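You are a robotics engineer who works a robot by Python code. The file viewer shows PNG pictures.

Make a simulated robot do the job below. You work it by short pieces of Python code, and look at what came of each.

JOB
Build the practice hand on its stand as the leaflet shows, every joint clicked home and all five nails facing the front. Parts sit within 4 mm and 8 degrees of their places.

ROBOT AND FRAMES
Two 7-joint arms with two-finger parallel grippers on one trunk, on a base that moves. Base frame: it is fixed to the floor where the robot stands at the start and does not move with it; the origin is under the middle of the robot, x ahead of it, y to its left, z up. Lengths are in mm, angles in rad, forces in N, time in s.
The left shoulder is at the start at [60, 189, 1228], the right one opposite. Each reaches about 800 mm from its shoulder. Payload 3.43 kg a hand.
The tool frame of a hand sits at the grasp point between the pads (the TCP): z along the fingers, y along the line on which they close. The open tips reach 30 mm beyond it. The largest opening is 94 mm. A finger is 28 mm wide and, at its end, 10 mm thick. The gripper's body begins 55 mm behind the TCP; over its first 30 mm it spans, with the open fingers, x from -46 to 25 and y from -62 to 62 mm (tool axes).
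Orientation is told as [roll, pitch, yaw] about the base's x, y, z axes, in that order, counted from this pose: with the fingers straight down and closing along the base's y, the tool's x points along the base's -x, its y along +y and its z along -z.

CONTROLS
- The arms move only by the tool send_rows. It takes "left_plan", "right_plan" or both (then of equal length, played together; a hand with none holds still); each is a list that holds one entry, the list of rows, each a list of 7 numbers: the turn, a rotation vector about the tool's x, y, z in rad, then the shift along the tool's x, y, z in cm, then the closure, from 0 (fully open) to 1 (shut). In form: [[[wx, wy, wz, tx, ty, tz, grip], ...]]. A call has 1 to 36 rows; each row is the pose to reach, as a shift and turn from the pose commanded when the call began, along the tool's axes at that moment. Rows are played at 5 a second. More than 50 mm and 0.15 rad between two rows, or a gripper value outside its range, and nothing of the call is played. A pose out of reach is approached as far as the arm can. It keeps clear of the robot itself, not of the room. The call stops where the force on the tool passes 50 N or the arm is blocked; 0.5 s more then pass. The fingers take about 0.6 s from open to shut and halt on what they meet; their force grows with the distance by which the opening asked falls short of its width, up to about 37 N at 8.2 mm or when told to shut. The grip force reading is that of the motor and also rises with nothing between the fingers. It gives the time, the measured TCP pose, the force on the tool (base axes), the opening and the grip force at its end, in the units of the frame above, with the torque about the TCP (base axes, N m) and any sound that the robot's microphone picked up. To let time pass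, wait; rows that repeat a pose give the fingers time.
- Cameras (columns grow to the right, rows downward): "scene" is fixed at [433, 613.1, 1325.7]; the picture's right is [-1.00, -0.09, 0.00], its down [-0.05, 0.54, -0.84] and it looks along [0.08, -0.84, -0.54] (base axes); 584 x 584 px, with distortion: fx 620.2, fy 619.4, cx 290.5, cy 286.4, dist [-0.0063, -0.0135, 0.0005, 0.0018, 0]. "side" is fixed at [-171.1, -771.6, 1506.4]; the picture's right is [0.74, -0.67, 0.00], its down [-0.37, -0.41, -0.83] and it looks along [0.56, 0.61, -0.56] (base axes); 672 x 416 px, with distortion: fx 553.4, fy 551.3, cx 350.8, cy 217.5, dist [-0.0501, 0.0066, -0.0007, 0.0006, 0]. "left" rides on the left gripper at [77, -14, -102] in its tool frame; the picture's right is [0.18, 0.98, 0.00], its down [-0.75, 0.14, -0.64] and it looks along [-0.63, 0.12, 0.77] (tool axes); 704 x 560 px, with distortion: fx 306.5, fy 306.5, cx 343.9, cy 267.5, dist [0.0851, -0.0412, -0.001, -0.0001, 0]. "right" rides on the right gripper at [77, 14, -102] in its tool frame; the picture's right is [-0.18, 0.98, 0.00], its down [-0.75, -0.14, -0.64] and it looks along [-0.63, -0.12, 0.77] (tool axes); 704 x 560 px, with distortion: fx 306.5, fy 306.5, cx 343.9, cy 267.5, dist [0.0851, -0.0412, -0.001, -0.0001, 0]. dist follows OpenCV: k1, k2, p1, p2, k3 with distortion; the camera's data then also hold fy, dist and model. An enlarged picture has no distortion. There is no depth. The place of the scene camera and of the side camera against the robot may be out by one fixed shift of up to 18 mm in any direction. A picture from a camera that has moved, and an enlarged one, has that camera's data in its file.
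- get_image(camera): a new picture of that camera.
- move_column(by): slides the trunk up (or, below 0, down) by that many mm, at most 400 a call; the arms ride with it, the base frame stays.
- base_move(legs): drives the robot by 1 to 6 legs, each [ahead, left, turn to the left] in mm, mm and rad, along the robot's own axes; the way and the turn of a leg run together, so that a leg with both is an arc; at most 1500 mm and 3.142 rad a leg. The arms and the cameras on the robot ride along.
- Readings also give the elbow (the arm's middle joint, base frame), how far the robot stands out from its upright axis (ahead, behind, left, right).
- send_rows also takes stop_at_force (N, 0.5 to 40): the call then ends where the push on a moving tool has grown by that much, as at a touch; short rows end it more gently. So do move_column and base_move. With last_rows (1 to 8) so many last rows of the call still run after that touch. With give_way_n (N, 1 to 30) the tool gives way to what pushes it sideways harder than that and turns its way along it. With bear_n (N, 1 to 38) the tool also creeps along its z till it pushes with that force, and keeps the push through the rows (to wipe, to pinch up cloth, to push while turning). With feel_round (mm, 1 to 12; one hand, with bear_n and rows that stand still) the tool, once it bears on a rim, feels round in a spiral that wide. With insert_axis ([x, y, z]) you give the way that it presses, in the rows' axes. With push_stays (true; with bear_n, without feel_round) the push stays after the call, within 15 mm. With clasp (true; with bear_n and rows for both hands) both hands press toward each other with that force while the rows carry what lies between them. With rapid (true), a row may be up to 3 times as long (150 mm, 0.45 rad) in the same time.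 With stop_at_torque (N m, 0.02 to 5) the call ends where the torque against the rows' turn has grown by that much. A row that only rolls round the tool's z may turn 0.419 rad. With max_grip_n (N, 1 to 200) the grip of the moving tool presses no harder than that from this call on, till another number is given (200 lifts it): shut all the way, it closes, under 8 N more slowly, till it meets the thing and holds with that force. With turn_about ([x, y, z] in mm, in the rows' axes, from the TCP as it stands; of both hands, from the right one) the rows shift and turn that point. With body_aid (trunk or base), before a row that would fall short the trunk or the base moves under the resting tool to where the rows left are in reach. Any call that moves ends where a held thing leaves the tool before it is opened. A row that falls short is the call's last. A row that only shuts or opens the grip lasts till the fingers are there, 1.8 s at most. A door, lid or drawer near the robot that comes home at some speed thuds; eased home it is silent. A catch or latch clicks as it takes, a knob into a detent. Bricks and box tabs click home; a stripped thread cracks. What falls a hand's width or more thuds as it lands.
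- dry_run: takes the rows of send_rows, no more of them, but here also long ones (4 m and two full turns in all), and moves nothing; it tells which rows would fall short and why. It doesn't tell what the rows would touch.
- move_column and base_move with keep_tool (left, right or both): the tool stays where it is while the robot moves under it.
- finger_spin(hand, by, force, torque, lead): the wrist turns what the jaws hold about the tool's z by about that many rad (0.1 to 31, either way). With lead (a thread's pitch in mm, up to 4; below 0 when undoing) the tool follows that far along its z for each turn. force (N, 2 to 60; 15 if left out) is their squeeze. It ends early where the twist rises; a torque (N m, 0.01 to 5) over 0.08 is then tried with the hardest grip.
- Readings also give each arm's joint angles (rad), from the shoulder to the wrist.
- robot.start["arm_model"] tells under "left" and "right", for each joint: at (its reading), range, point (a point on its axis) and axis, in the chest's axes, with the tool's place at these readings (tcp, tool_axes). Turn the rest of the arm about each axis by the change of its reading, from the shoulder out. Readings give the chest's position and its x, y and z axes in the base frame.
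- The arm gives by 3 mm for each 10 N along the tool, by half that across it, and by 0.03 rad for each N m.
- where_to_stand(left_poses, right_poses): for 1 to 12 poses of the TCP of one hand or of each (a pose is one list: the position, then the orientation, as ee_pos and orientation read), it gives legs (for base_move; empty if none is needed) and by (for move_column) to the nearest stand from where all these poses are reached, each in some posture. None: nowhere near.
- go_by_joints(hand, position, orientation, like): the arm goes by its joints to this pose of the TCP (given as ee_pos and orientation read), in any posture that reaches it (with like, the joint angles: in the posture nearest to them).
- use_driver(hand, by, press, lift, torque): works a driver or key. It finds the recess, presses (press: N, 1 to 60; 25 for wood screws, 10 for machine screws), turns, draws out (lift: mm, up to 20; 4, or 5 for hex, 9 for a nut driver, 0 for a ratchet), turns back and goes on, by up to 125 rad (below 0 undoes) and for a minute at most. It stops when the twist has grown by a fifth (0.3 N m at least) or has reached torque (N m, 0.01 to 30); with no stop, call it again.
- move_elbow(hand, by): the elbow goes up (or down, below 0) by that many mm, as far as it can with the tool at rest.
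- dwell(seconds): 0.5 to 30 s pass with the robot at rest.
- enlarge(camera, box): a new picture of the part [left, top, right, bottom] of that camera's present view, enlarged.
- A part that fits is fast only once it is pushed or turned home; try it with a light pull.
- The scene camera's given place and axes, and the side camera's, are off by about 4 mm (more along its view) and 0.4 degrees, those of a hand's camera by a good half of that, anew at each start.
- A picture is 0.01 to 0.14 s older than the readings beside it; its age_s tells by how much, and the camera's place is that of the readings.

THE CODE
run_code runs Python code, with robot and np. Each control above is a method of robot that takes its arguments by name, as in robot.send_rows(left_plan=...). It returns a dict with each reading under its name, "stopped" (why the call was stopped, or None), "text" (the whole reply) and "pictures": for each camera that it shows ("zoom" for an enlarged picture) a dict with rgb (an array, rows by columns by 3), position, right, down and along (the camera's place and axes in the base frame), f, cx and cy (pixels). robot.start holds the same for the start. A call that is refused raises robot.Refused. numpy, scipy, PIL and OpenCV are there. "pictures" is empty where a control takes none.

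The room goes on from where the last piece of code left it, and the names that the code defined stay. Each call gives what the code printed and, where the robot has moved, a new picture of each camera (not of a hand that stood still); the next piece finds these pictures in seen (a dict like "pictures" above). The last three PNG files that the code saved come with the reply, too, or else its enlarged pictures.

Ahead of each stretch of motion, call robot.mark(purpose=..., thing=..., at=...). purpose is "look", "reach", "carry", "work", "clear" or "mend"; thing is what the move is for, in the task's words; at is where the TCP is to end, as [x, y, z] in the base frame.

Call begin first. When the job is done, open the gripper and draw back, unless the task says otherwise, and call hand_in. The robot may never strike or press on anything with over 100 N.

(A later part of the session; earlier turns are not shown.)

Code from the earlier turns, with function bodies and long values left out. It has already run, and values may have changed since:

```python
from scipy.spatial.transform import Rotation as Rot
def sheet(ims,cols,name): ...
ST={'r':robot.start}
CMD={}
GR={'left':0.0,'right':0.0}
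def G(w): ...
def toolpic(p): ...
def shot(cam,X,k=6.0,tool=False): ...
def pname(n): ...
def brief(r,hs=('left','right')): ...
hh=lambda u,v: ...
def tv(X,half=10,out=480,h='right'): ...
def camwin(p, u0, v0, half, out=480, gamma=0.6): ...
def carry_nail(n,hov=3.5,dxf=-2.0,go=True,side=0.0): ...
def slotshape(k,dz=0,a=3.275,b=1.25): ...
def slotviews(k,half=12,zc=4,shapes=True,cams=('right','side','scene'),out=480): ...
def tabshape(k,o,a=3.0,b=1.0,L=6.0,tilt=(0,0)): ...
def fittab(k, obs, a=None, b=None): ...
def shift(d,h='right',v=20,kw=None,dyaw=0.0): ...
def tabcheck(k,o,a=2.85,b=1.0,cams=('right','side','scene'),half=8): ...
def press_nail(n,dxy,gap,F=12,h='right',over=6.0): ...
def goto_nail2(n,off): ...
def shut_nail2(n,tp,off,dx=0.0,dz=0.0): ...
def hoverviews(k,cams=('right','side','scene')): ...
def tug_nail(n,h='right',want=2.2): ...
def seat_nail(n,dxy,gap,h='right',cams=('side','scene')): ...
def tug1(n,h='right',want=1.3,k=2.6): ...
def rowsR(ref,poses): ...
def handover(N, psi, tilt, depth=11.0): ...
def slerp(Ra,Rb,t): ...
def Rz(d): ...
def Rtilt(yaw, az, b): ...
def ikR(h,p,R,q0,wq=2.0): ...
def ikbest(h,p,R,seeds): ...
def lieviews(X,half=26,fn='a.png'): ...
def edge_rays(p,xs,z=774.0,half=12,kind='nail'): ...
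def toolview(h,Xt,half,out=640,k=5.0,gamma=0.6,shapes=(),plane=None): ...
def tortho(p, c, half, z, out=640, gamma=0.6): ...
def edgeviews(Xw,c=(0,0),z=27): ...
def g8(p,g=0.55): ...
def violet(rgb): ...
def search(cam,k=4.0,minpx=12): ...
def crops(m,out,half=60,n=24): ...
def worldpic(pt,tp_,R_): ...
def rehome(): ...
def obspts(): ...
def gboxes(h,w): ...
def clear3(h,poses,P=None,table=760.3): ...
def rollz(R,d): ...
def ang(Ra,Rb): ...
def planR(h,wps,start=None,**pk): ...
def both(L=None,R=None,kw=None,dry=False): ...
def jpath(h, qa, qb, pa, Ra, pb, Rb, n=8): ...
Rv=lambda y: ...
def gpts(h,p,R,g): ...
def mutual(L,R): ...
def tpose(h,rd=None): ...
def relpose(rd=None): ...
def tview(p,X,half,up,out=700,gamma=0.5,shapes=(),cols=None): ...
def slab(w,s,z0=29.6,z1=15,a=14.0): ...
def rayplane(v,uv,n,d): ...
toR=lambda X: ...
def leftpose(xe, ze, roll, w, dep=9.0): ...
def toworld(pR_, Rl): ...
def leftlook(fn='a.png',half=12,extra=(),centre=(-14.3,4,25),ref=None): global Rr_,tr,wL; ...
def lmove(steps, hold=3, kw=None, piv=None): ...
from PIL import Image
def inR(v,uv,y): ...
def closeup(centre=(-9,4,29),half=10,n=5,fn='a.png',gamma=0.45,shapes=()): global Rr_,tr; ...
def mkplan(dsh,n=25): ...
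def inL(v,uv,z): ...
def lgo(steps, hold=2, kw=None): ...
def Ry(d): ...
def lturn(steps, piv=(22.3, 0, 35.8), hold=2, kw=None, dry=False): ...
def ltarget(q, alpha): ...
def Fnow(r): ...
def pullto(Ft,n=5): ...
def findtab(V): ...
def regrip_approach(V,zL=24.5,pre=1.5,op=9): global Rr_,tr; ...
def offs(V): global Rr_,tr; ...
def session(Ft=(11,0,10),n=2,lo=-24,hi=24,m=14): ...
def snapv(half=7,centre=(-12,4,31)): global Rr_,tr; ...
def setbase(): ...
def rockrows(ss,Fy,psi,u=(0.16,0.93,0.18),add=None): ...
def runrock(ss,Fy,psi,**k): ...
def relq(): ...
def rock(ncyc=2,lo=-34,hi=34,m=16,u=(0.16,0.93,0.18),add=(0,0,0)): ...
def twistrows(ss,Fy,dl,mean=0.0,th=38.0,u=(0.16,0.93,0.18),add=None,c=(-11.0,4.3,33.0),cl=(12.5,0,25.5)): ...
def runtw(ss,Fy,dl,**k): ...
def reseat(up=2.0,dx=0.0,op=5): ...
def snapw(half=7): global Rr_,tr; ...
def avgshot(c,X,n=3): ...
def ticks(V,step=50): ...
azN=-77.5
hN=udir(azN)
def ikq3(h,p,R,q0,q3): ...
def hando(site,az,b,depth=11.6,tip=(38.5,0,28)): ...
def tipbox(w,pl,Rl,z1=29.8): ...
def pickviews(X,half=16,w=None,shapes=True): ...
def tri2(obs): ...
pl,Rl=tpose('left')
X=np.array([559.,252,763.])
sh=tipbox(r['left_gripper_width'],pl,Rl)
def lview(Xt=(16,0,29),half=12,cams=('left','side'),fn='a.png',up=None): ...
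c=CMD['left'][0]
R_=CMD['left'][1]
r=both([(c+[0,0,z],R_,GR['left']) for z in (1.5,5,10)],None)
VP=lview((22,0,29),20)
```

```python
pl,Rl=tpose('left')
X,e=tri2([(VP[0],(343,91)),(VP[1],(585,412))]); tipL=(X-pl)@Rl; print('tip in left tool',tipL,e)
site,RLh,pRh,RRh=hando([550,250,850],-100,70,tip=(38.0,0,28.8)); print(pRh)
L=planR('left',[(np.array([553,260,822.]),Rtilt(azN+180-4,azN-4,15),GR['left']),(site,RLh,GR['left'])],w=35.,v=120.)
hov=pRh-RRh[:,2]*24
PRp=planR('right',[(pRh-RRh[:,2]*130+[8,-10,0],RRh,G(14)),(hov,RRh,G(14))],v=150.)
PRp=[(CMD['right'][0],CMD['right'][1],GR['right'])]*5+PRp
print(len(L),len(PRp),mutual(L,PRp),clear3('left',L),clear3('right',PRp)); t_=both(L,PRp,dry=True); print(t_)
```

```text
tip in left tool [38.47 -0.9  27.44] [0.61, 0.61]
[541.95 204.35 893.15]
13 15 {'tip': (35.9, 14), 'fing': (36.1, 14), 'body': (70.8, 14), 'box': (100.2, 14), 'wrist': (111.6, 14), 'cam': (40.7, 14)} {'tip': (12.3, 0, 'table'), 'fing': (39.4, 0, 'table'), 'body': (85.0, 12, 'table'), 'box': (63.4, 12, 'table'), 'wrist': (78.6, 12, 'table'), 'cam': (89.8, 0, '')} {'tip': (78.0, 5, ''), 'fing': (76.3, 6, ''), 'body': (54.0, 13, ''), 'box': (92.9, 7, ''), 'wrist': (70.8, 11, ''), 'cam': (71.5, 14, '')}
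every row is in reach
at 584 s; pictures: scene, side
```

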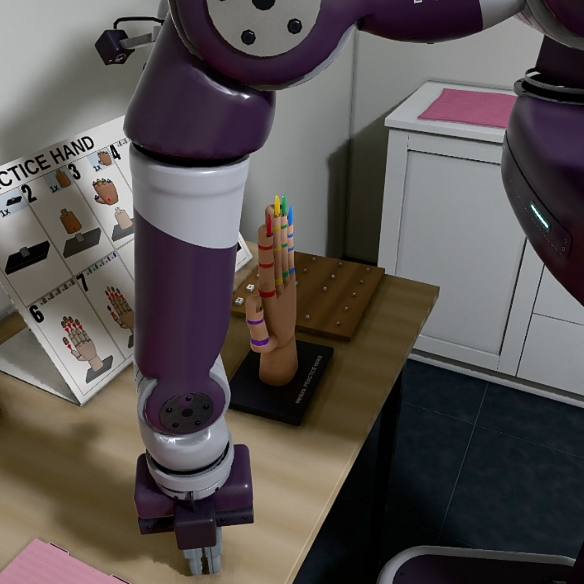

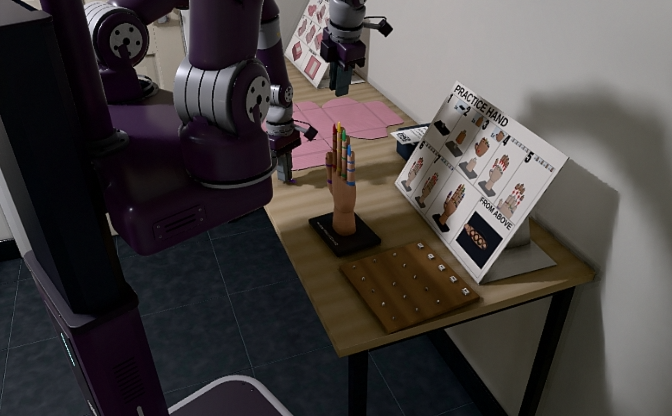

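```python
r=both(L,PRp); print(r['stopped'],r['left_joint angles'],r['right_joint angles'])
def rbox(w,z1=29.8):
    pr,Rr=tpose('right'); return tipbox(w,pr,Rr,z1)
def hviews(Xt=(32,0,28),half=22,shapes=True,cams=('right','left','side','scene')):
    pl,Rl=tpose('left'); X=pl+Rl@np.array(Xt,float); sh=(tipbox(ST['r']['left_gripper_width'],pl,Rl)+rbox(ST['r']['right_gripper_width'])) if shapes else ()
    V=[tview(avgshot(c_,X),X,half,Rl[:,0],gamma=0.5,shapes=sh) for c_ in cams]
    sheet([ticks(v) for v in V[:2]],2,'a.png')
    if len(V)>2: sheet([ticks(v) for v in V[2:]],2,'b.png')
    return V
VH=hviews()
```

```text
left rows 15 err [-0.2 -1.5 -1.9] rot 0.39
right rows 15 err [-0.63  1.13 -0.3 ] rot 0.28
  t 587.2 left [549.8 248.5 848.1] [ 0.11 69.73 80.39] F [ 0.4  0.3 -0.9] w 5.4 gf 5.8
  t 587.2 right [539.9 197.4 915.4] [-19.88   0.11 170.23] F [-0.4  0.9  0.4] w 14.6 gf 0.0
None [0.469, 1.48, 0.415, 0.791, -2.29, -1.504, -2.784] [-0.667, 0.651, 0.918, 0.969, 0.613, 0.405, -2.847]
at 587 s; pictures: scene, right, left, side, a.png, b.png
```

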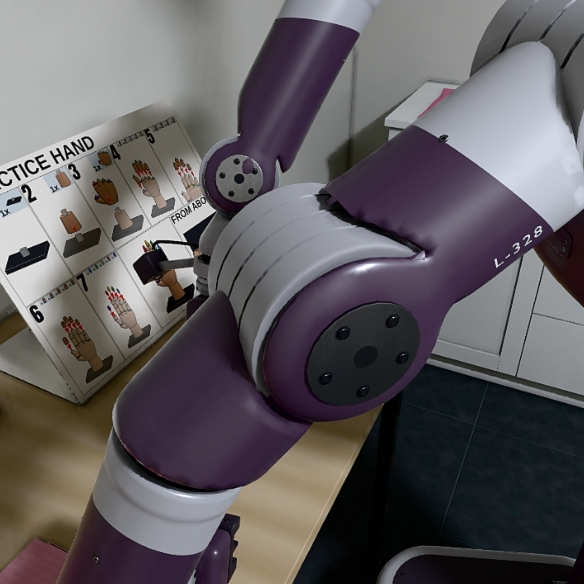

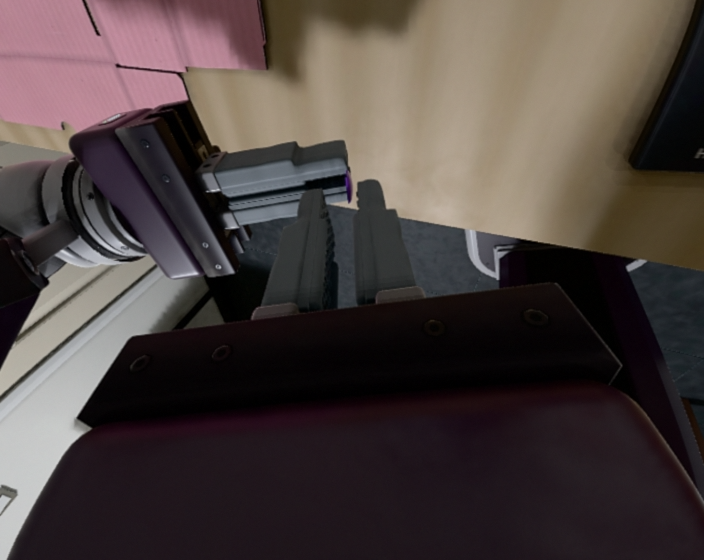

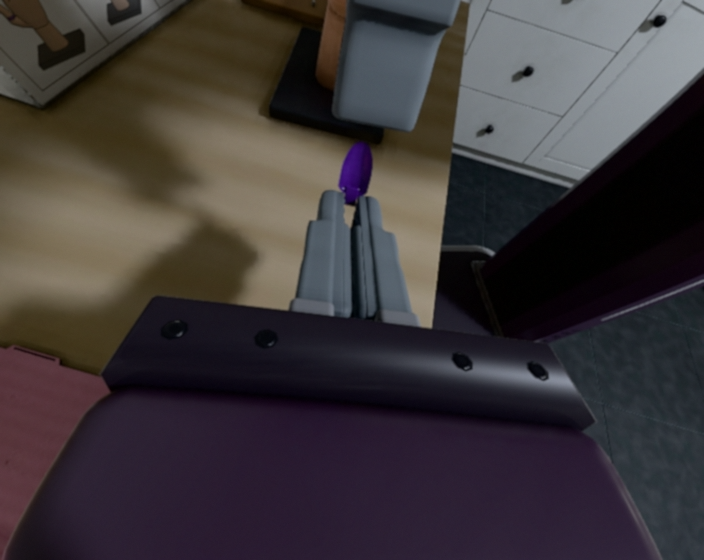

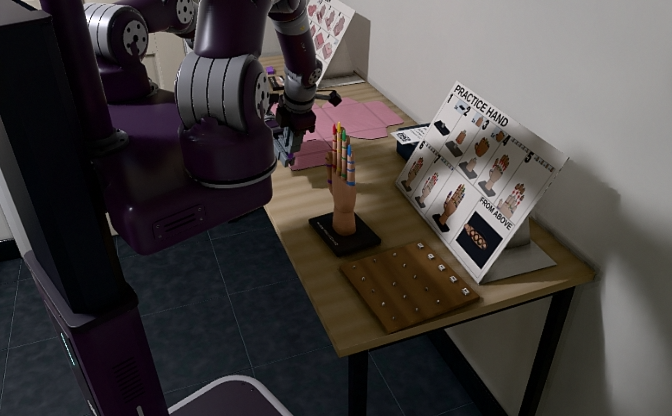

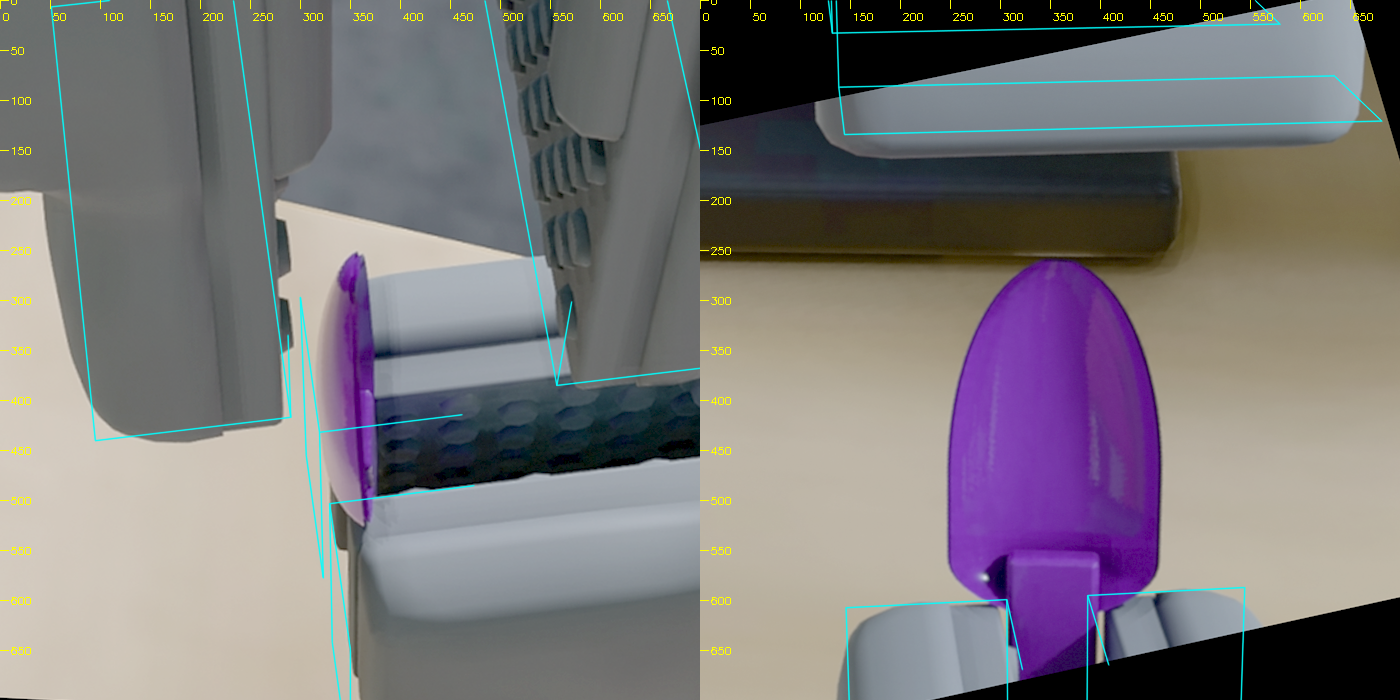

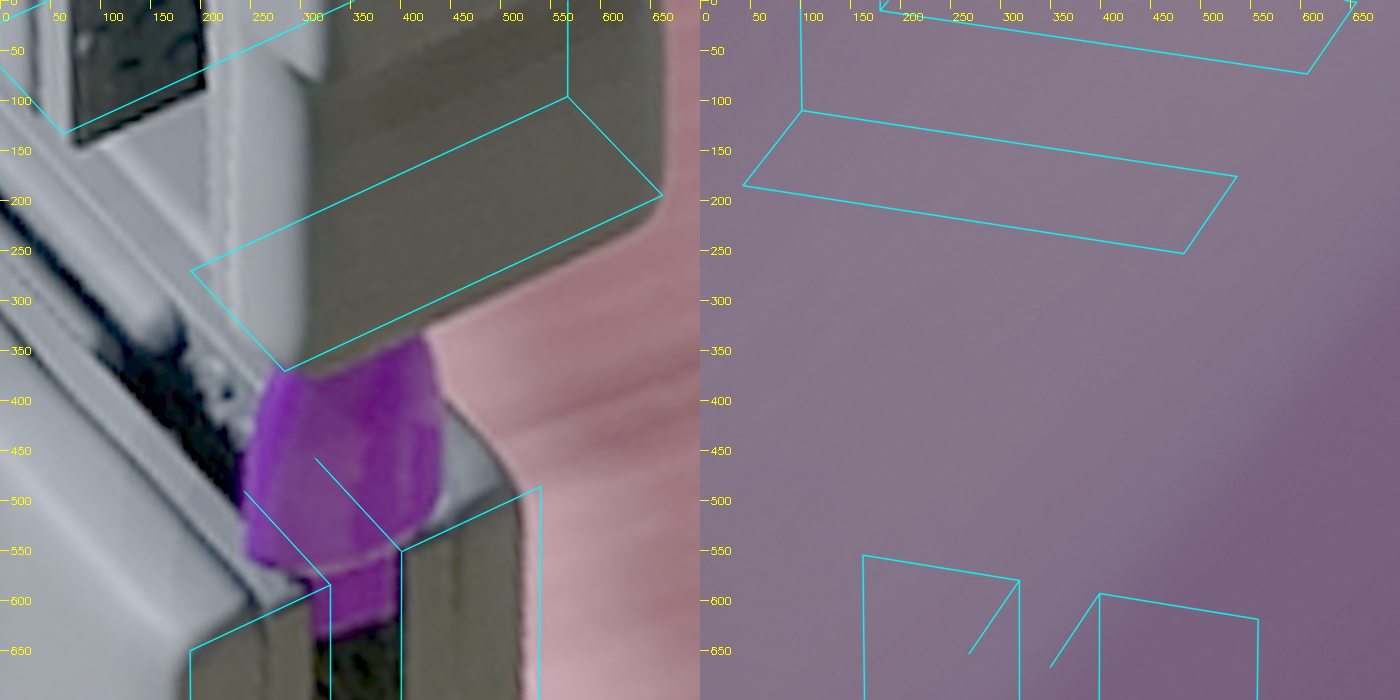

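```python
pl,Rl=tpose('left'); pr,Rr=tpose('right')
def toRt(X): return (np.asarray(X)-pr)@Rr
X,e=tri2([(VH[0],(357,253)),(VH[1],(352,260))]); print('tip',toRt(X),e,(X-pl)@Rl)
def onR(v,uv,ax,val):
    n=Rr[:,ax]; return toRt(rayplane(v,uv,n,n@pr+val))
for nm,uv,xs in[('tip',(357,253),(0,1)),('near shoulder',(366,523),(7,)),('crest',(319,365),(0,1)),('far edge',(371,300),(-6,)),('tab near top',(371,505),(3,)),('pad+ corner',(283,423),(13.4,)),('pad- corner',(578,390),(13.4,))]:
    for x_ in xs: print(nm,x_,onR(VH[0],uv,0,x_))
# right fingers in the left view
for uv in[(118,130),(660,120)]: print('R finger edge in left view',onR(VH[1],uv,1,-17))
print('nail tip in left view',onR(VH[1],(352,260),1,0),'shoulders',onR(VH[1],(249,565),1,-1),onR(VH[1],(458,565),1,-1))
print('side: finger',onR(VH[2],(305,378),1,17),onR(VH[2],(660,215),1,17),'shoulders',onR(VH[2],(245,550),1,-1),onR(VH[2],(440,500),1,-1))
```

```text
tip [-0.33  1.35 42.25] [1.55, 1.55] [38.92  1.39 27.14]
tip 0 [ 0.    1.68 38.32]
tip 1 [ 1.    1.83 36.43]
near shoulder 7 [ 7.    1.8  63.42]
crest 0 [ 0.    4.01 52.97]
crest 1 [ 1.    4.13 50.89]
far edge -6 [-6.   -0.24 56.49]
tab near top 3 [ 3.    0.82 70.08]
pad+ corner 13.4 [13.4   7.65 31.81]
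pad- corner 13.4 [13.4  -8.79 32.12]
R finger edge in left view [ 15.3  -17.    29.78]
R finger edge in left view [-13.1  -17.    29.97]
nail tip in left view [ 1.19 -0.   42.57] shoulders [ 7.78 -1.   62.23] [-5.6  -1.   62.91]
side: finger [-11.9   17.    32.31] [14.47 17.   32.53] shoulders [-4.97 -1.   66.32] [ 9.83 -1.   70.06]
at 587 s; pictures: none, as the robot has not moved
```

```python
p0,R0r=CMD['right']; Rn_=R0r@Rot.from_rotvec([0,0,np.radians(10)]).as_matrix()
PRp=planR('right',[(p0+R0r@np.array([0.1,2.6,8]),Rn_,G(11),60),(p0+R0r@np.array([0.1,2.6,24.3]),Rn_,G(11),35)],v=60.,blend=4)
print(len(PRp)); r=both(None,PRp)
VH=hviews((28,0,28),16,cams=('right','left','side'))
```

```text
5
right rows 5 err [ 0.76 -0.23 -3.48] rot 0.33
  t 588.6 right [542.4 201.8 888.5] [-19.54  -3.32 160.31] F [ 0.1  0.4 -1.8] w 11.2 gf 0.0
at 589 s; pictures: scene, right, side, a.png, b.png
```

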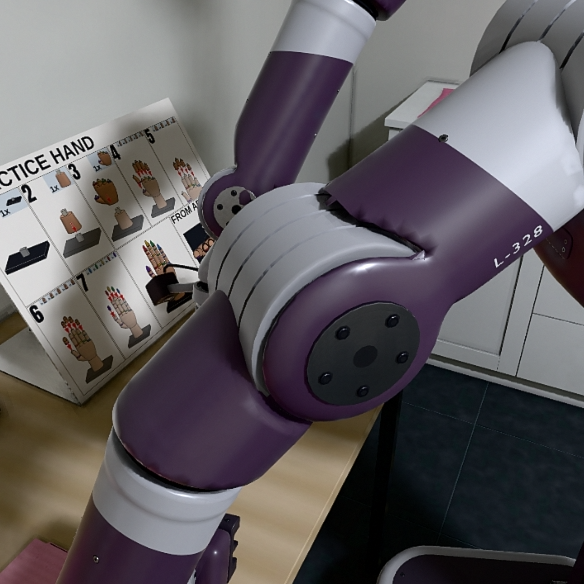

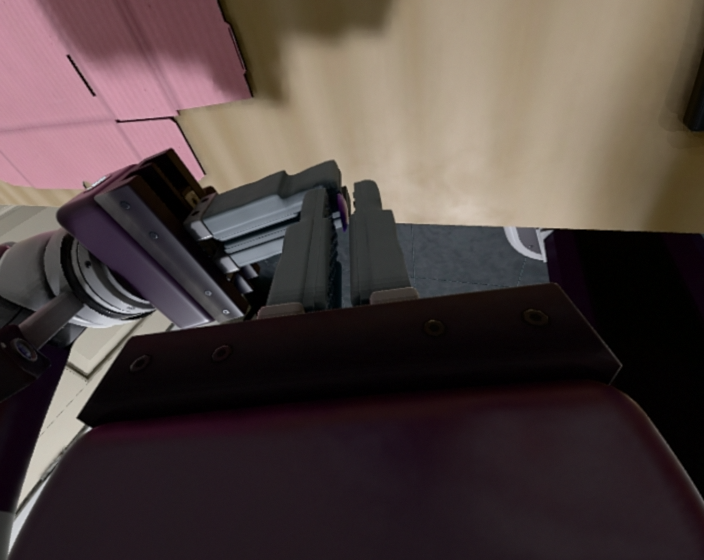

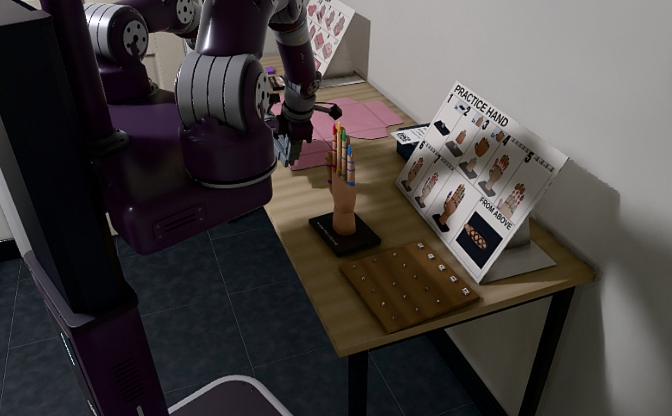

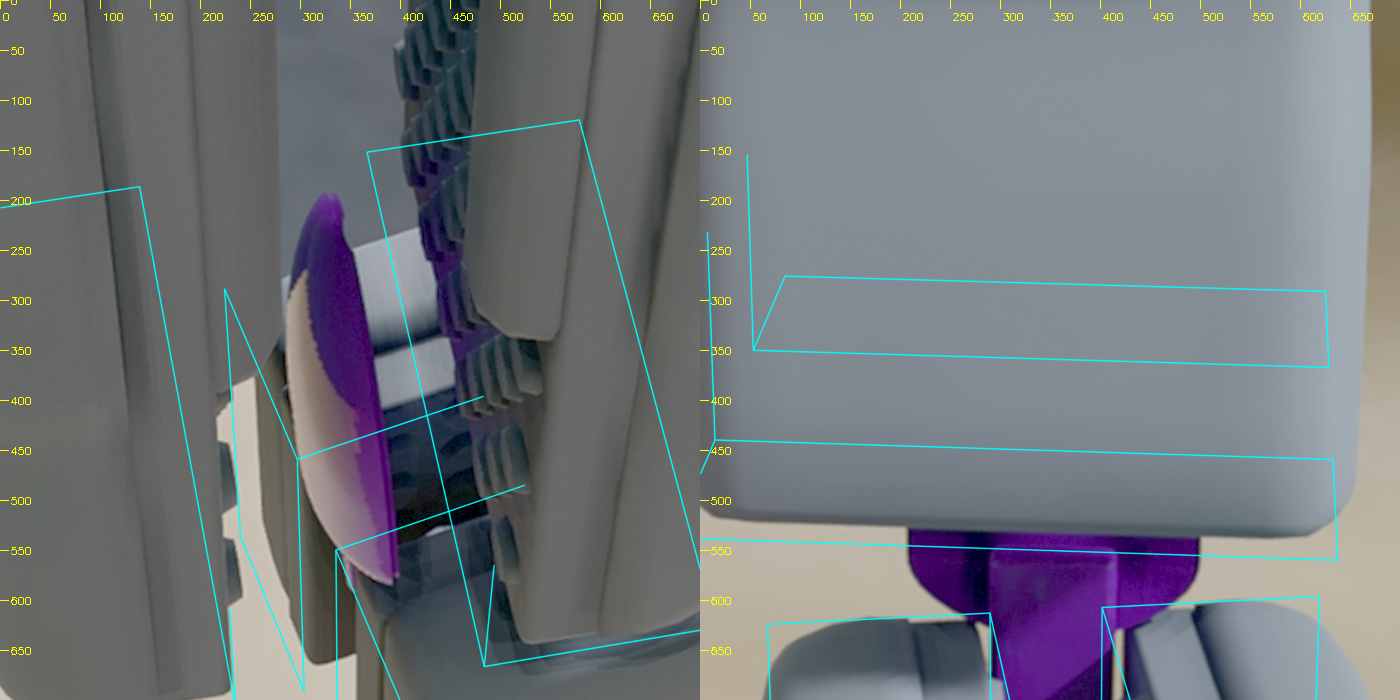

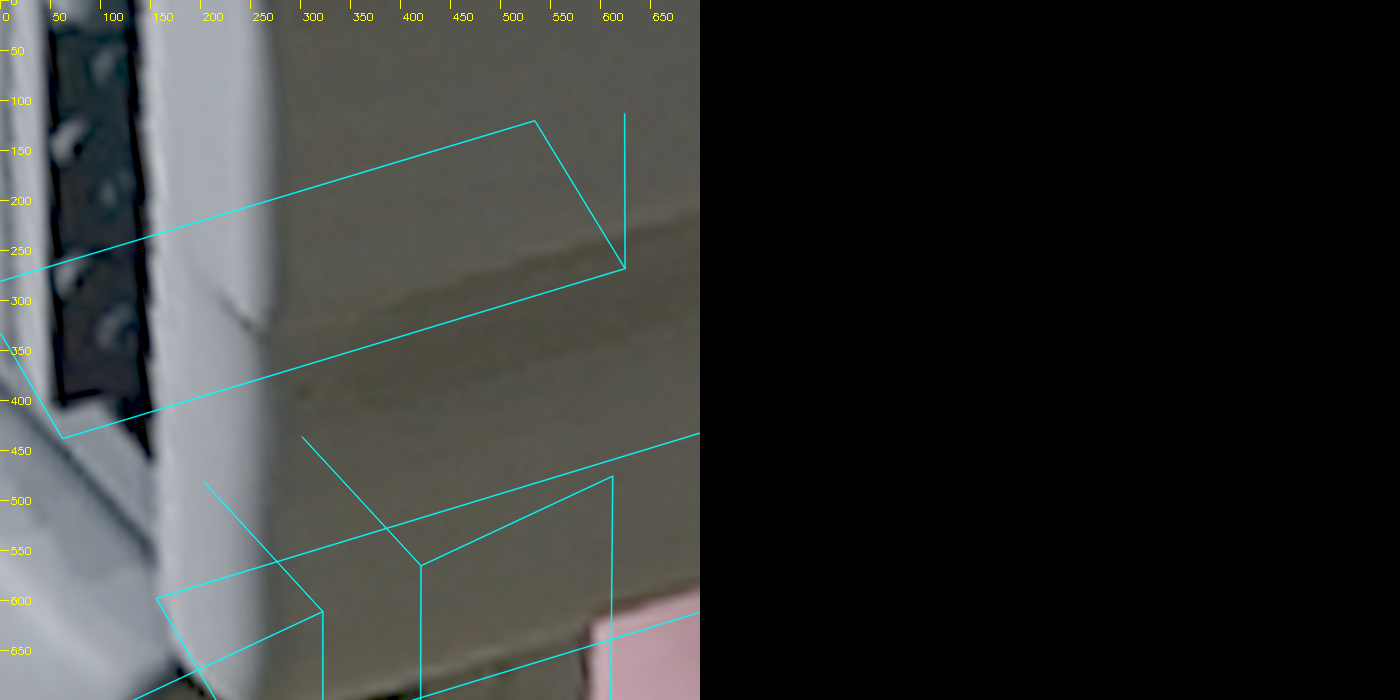

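```python
def tshot(h,Xt,n=3):
    Ps=[toolpic(shot(h,np.array(Xt,float),k=6,tool=True)) for i in range(n)]; P=Ps[0]; P['rgb']=np.mean([q['rgb'].astype(float) for q in Ps],0).astype(np.uint8); return P
def rtv(Xt=(0,0,30),half=14,shapes=True):
    w=ST['r']['right_gripper_width']; sh=tipbox(w,np.zeros(3),np.eye(3))+[np.array([[0,0,10],[0,0,50.]])]+[np.array([[0,-1,z],[0,1,z]],float) for z in(10,20,30,40,50)] if shapes else ()
    return tview(tshot('right',Xt),np.array(Xt,float),half,np.array([0,0,-1.]),out=900,gamma=0.5,shapes=sh)
VT=rtv(); Image.fromarray(ticks(VT)).save('a.png')
tr,Rr_=relpose(); print(tr,(np.array([38.6,0,27.6])-tr)@Rr_, ST['r']['chest position'],tpose('left')[0])
```

```text
[54.25 -0.48 30.28] [-1.05 -2.66 15.63] [124.4, 46.3, 1218.6] [549.9 248.4 848.1]
at 589 s; pictures: a.png
```

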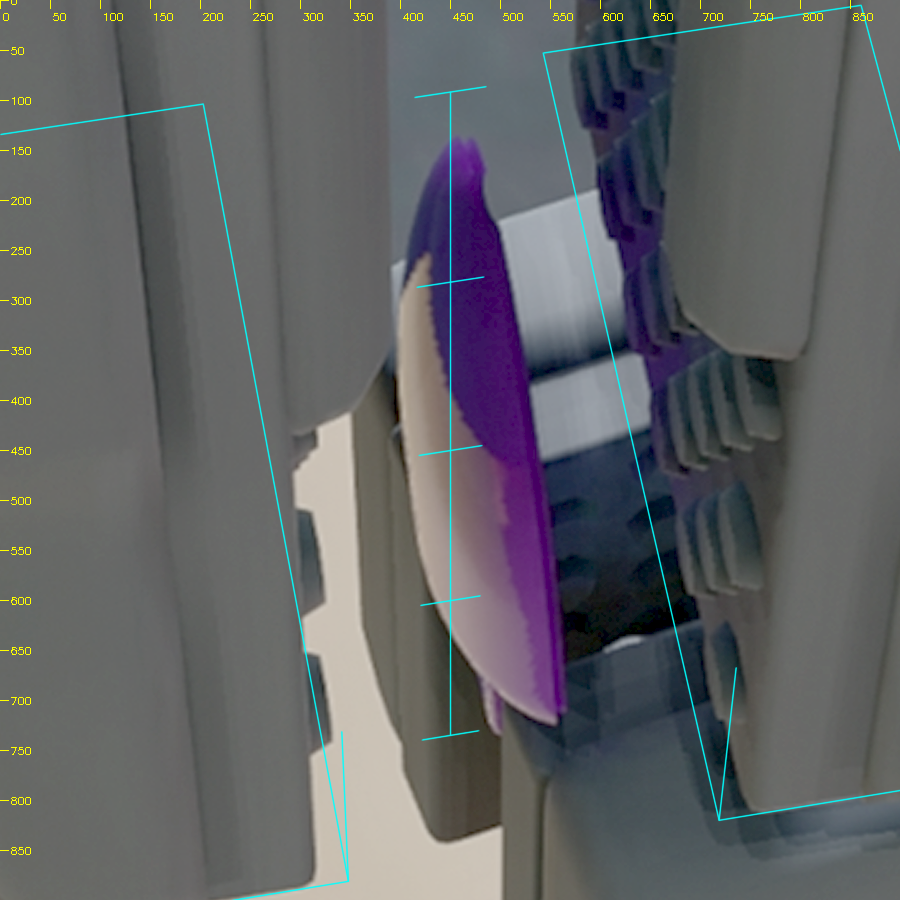

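```python
p0,R0r=CMD['right']; c=p0+R0r@np.array([-0.5,-0.4,-3.4])
r=both(None,[(c,R0r,G(8))]*2)
tr,Rr_=relpose(); print(tr,(np.array([38.6,0,27.6])-tr)@Rr_)
VT=rtv(); pl,Rl=tpose('left'); X=pl+Rl@np.array([24,0,28.]); VLf=tview(avgshot('left',X),X,18,Rl[:,0],out=900,gamma=0.5,shapes=tipbox(r['left_gripper_width'],pl,Rl)+rbox(r['right_gripper_width']))
Image.fromarray(ticks(VT)).save('a.png'); Image.fromarray(ticks(VLf)).save('b.png')
```

```text
right rows 2 err [ 0.2  -1.5  -1.24] rot 0.29
  t 589.3 right [541.3 199.9 894.1] [-19.48  -3.32 160.43] F [-0.9 -0.3  0.7] w 6.9 gf 0.0
[60.22  0.29 30.27] [-0.31 -2.85 21.59]
at 589 s; pictures: scene, right, side, a.png, b.png
```

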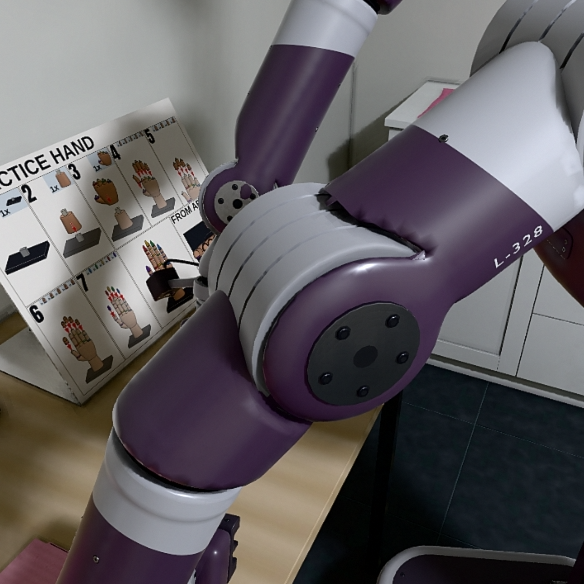

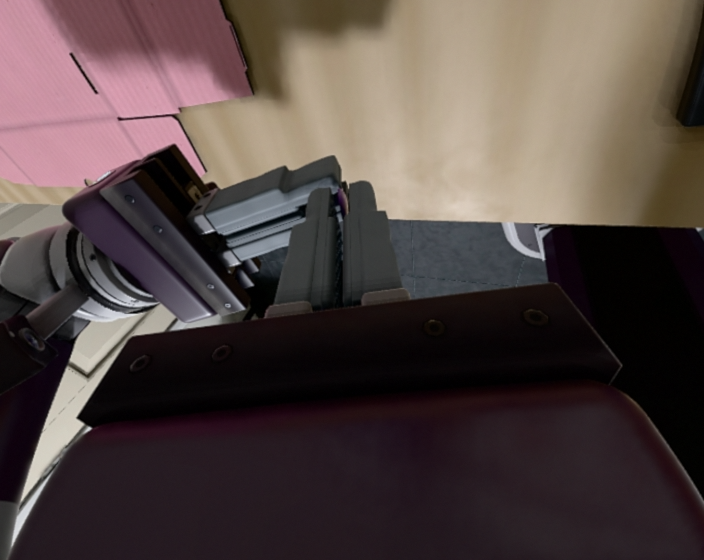

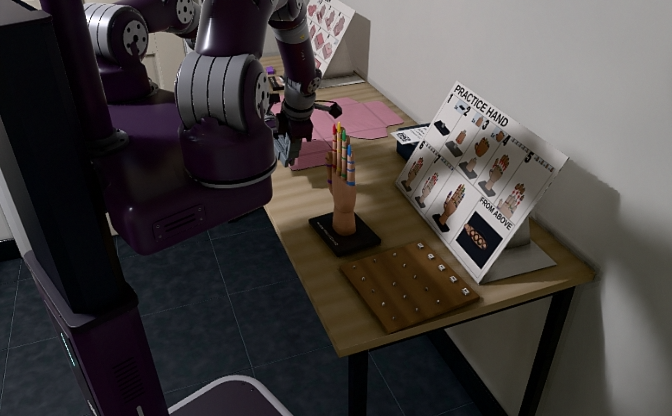

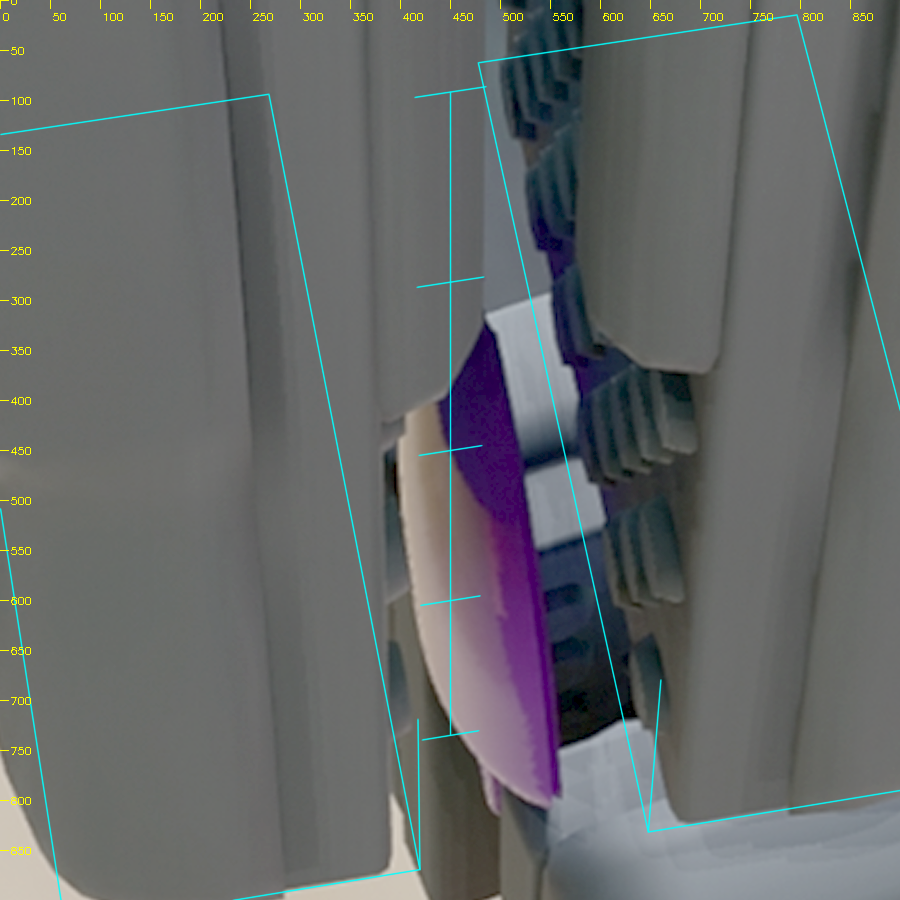

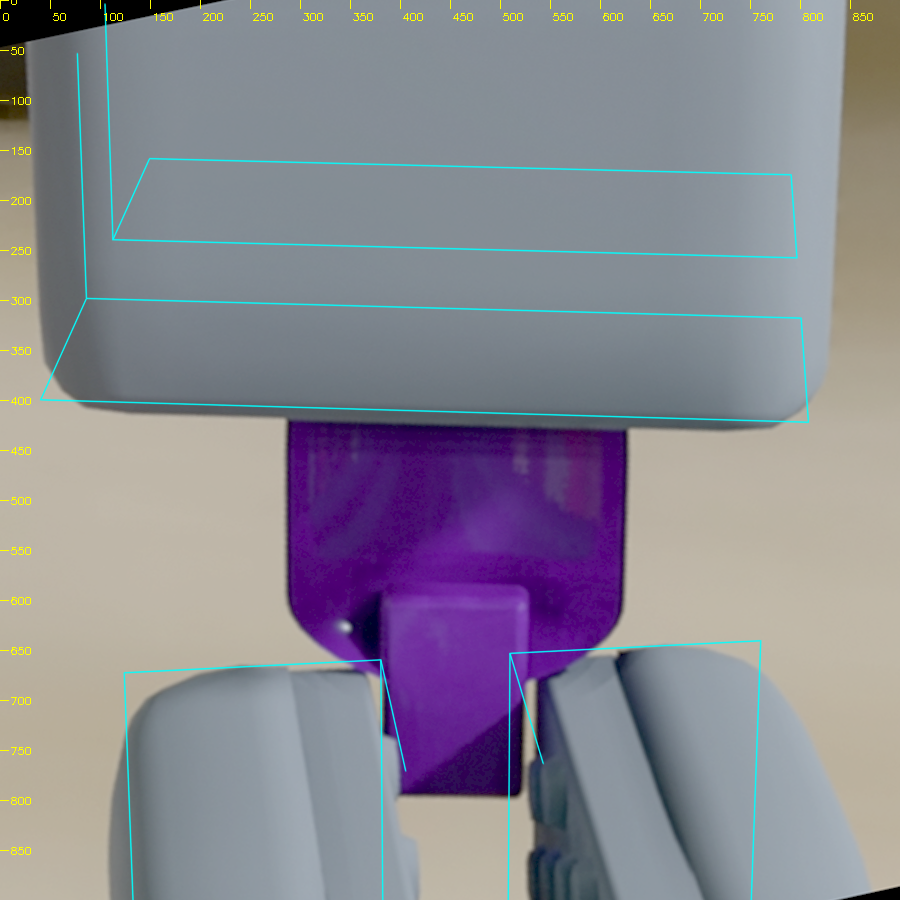

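```python
p0,R0r=CMD['right']; c=p0+R0r@np.array([0.0,-0.3,1.8])
r=both(None,[(c,R0r,G(8))]*3+[(c,R0r,G(4.2))]*2,kw=dict(max_grip_n=18))
def hcheck():
    global VT,VLf
    tr,Rr_=relpose(); print(tr,(np.array([38.6,0,27.6])-tr)@Rr_); r=ST['r']
    VT=rtv((0,0,36)); pl,Rl=tpose('left'); X=pl+Rl@np.array([24,0,28.]); VLf=tview(avgshot('left',X),X,18,Rl[:,0],out=900,gamma=0.5,shapes=tipbox(r['left_gripper_width'],pl,Rl)+rbox(r['right_gripper_width']))
    Image.fromarray(ticks(VT)).save('a.png'); Image.fromarray(ticks(VLf)).save('b.png')
hcheck(); brief(r)
```

```text
right rows 5 err [ 0.69  1.03 -2.35] rot 0.25
  t 590.6 right [542.  203.3 891.4] [-19.6   -3.55 160.43] F [0.  0.  0.2] w 3.8 gf 0.1
[56.52  0.16 28.04] [ 0.04 -0.57 17.91]
  t 590.6 left [549.9 248.5 848.1] [ 0.17 69.73 80.39] F [-1.  -0.5  0.4] w 5.4 gf 6.2
  t 590.6 right [542.  203.3 891.4] [-19.6   -3.55 160.43] F [0.  0.  0.2] w 3.8 gf 0.1
at 591 s; pictures: scene, right, side, a.png, b.png
```

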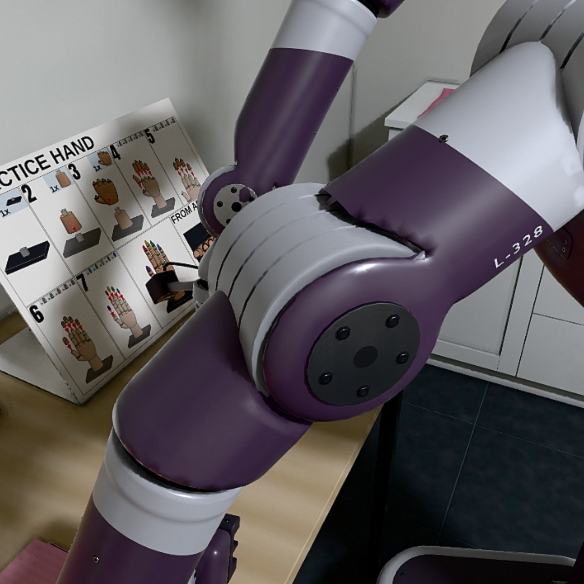

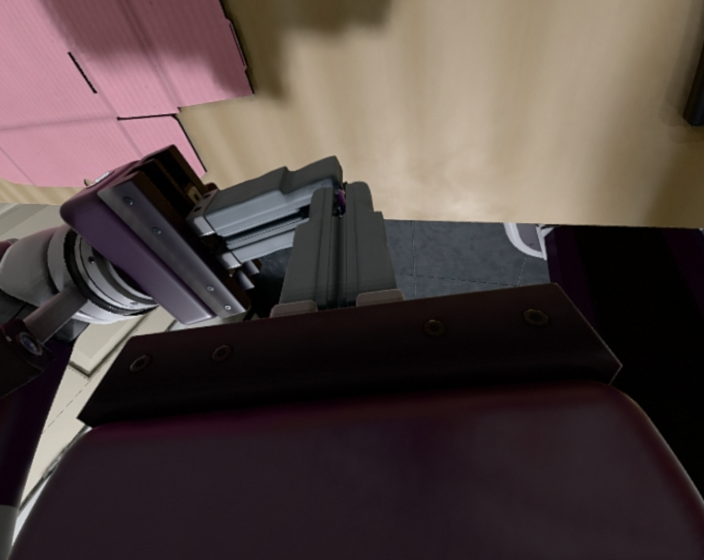

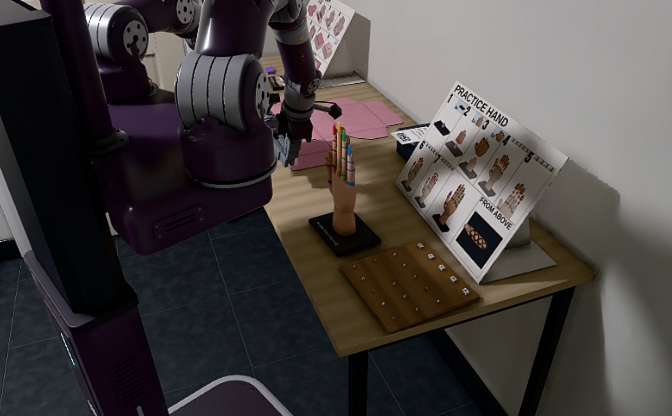

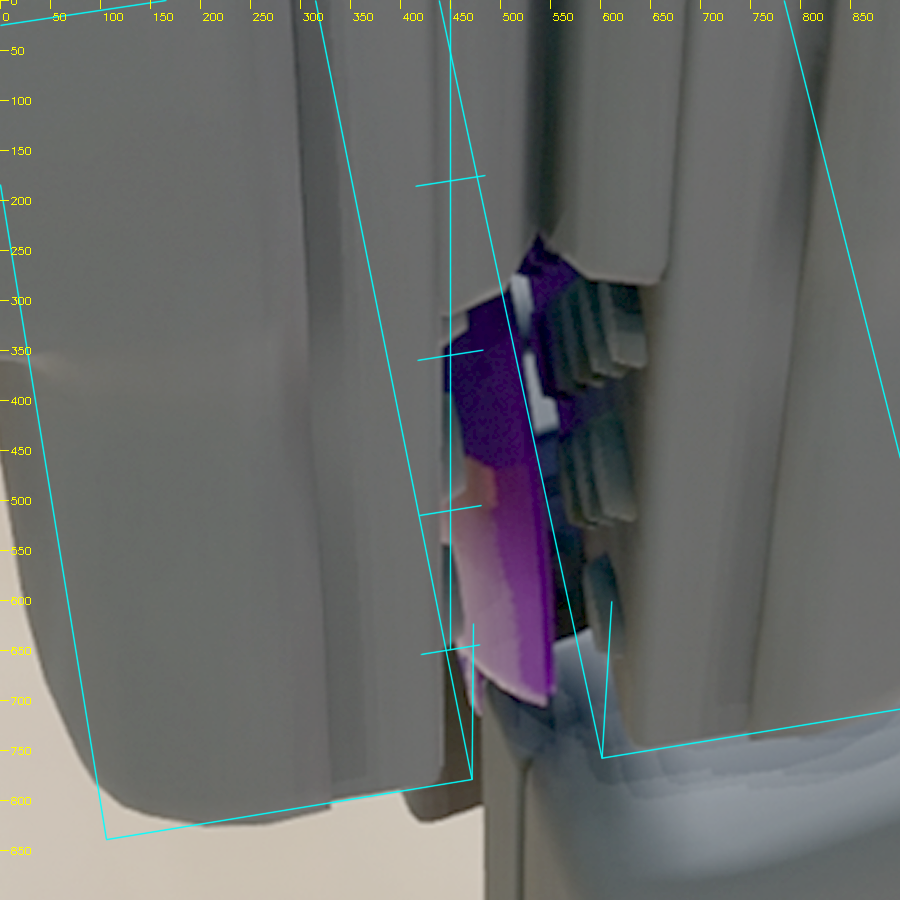

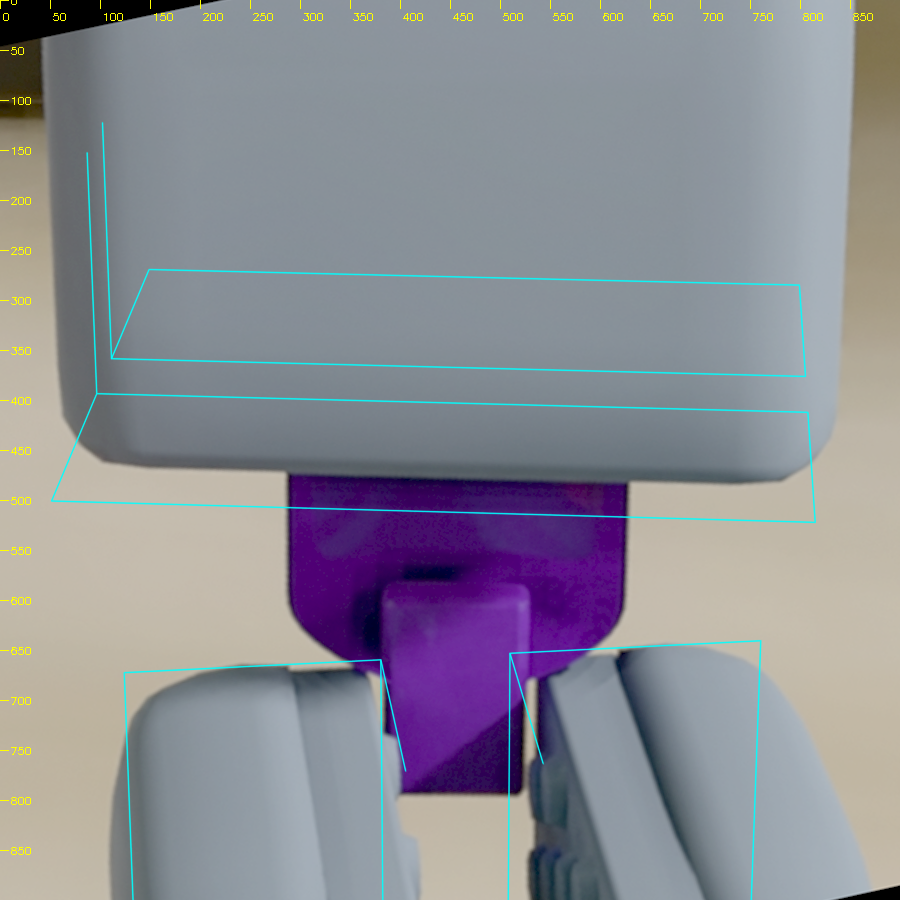

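```python
c,R0r=CMD['right']
r=both(None,[(c,R0r,1.0)],kw=dict(max_grip_n=18))
hcheck(); brief(r)
```

```text
right rows 1 err [ 0.59  0.83 -2.25] rot 0.31
  t 591.4 right [541.9 203.1 891.5] [-19.65  -3.15 160.43] F [-0.8  0.4 -0.6] w 1.6 gf 19.4
[56.56  0.34 28.17] [ 0.08 -0.71 17.96]
  t 591.4 left [550.  248.4 848.2] [ 0.17 69.73 80.39] F [ 0.2 -0.2 -0.1] w 5.5 gf 6.6
  t 591.4 right [541.9 203.1 891.5] [-19.65  -3.15 160.43] F [-0.8  0.4 -0.6] w 1.6 gf 19.4
at 591 s; pictures: scene, side, a.png, b.png
```

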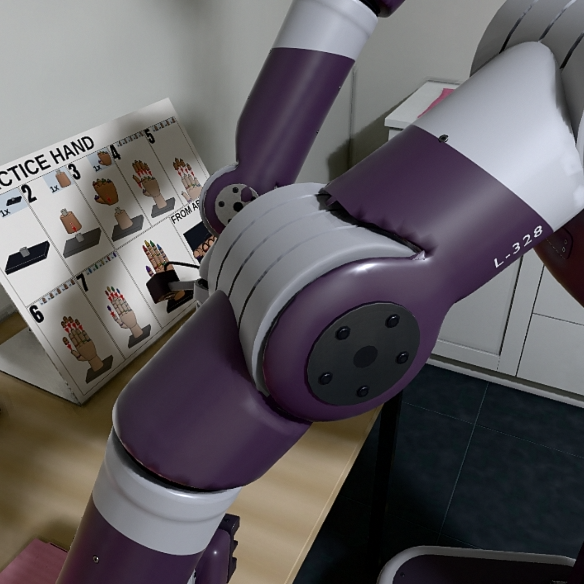

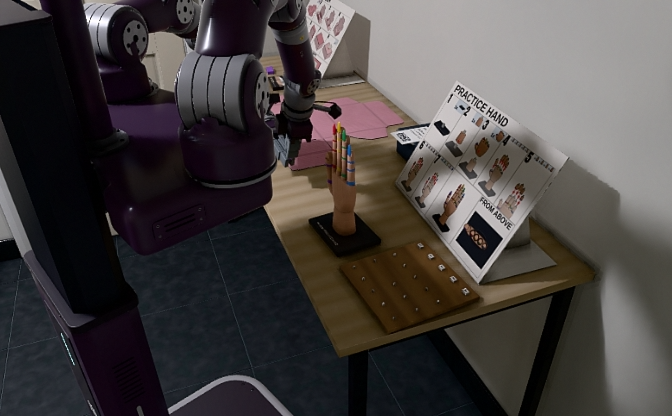

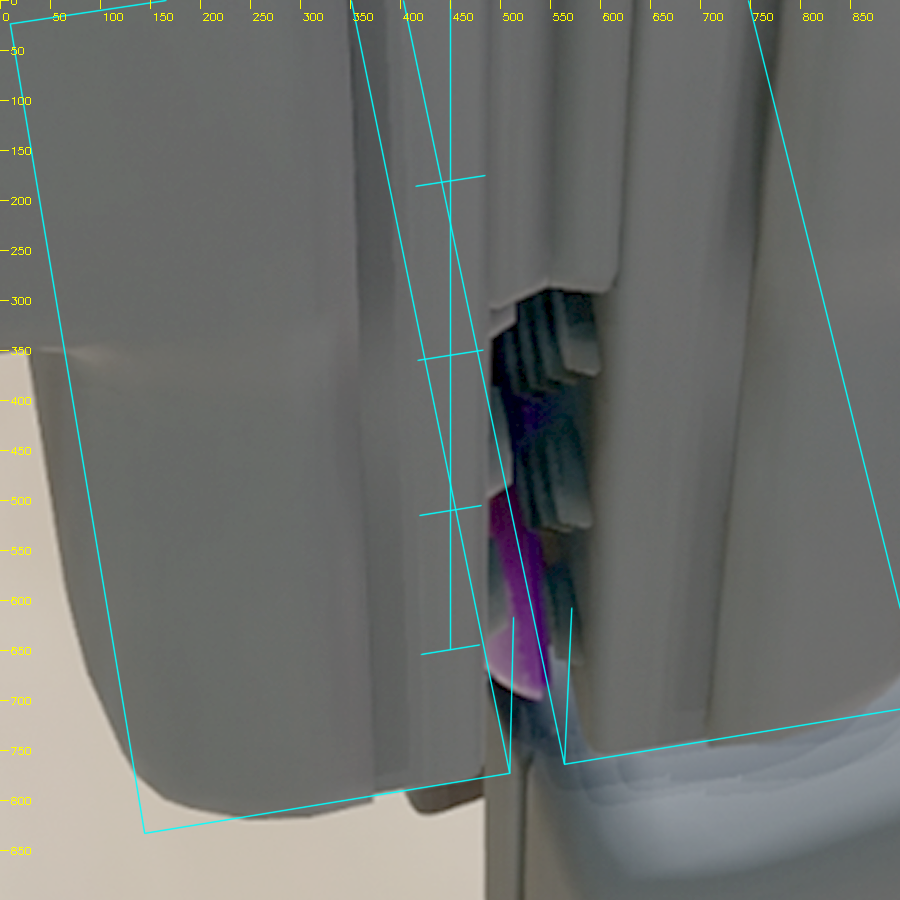

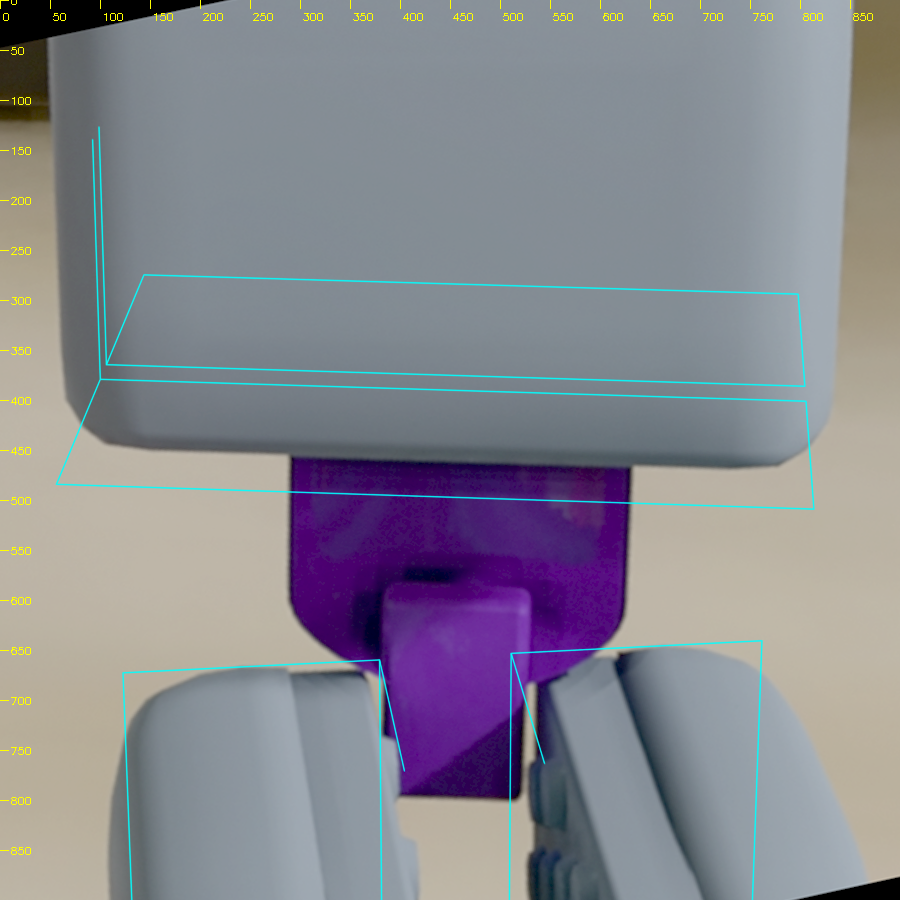

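```python
c,Rlc=CMD['left']
r=both([(c,Rlc,G(13)),(c-Rlc[:,0]*4,Rlc,G(13)),(c-Rlc[:,0]*12,Rlc,G(13))],None); brief(r,('right',))
pr,Rr=tpose('right'); X=pr+Rr@np.array([0,0,38.]); sh=rbox(r['right_gripper_width'])
VN=[tview(avgshot(c_,X),X,18,-Rr[:,2],out=700,gamma=0.5,shapes=sh) for c_ in('left','side')]; sheet([ticks(v) for v in VN],2,'a.png')
VT=rtv((0,0,36)); Image.fromarray(ticks(VT)).save('b.png')
```

```text
left rows 3 err [-0.21 -2.24 -0.22] rot 0.22
  t 592.7 left [550.5 251.8 838.5] [ 0.29 69.9  80.44] F [ 0.8  0.1 -0.4] w 12.7 gf 0.0
  t 592.7 right [542.  203.1 891.6] [-19.65  -3.15 160.43] F [ 0.5  0.5 -0.3] w 1.7 gf 19.7
at 593 s; pictures: scene, left, side, a.png, b.png
```

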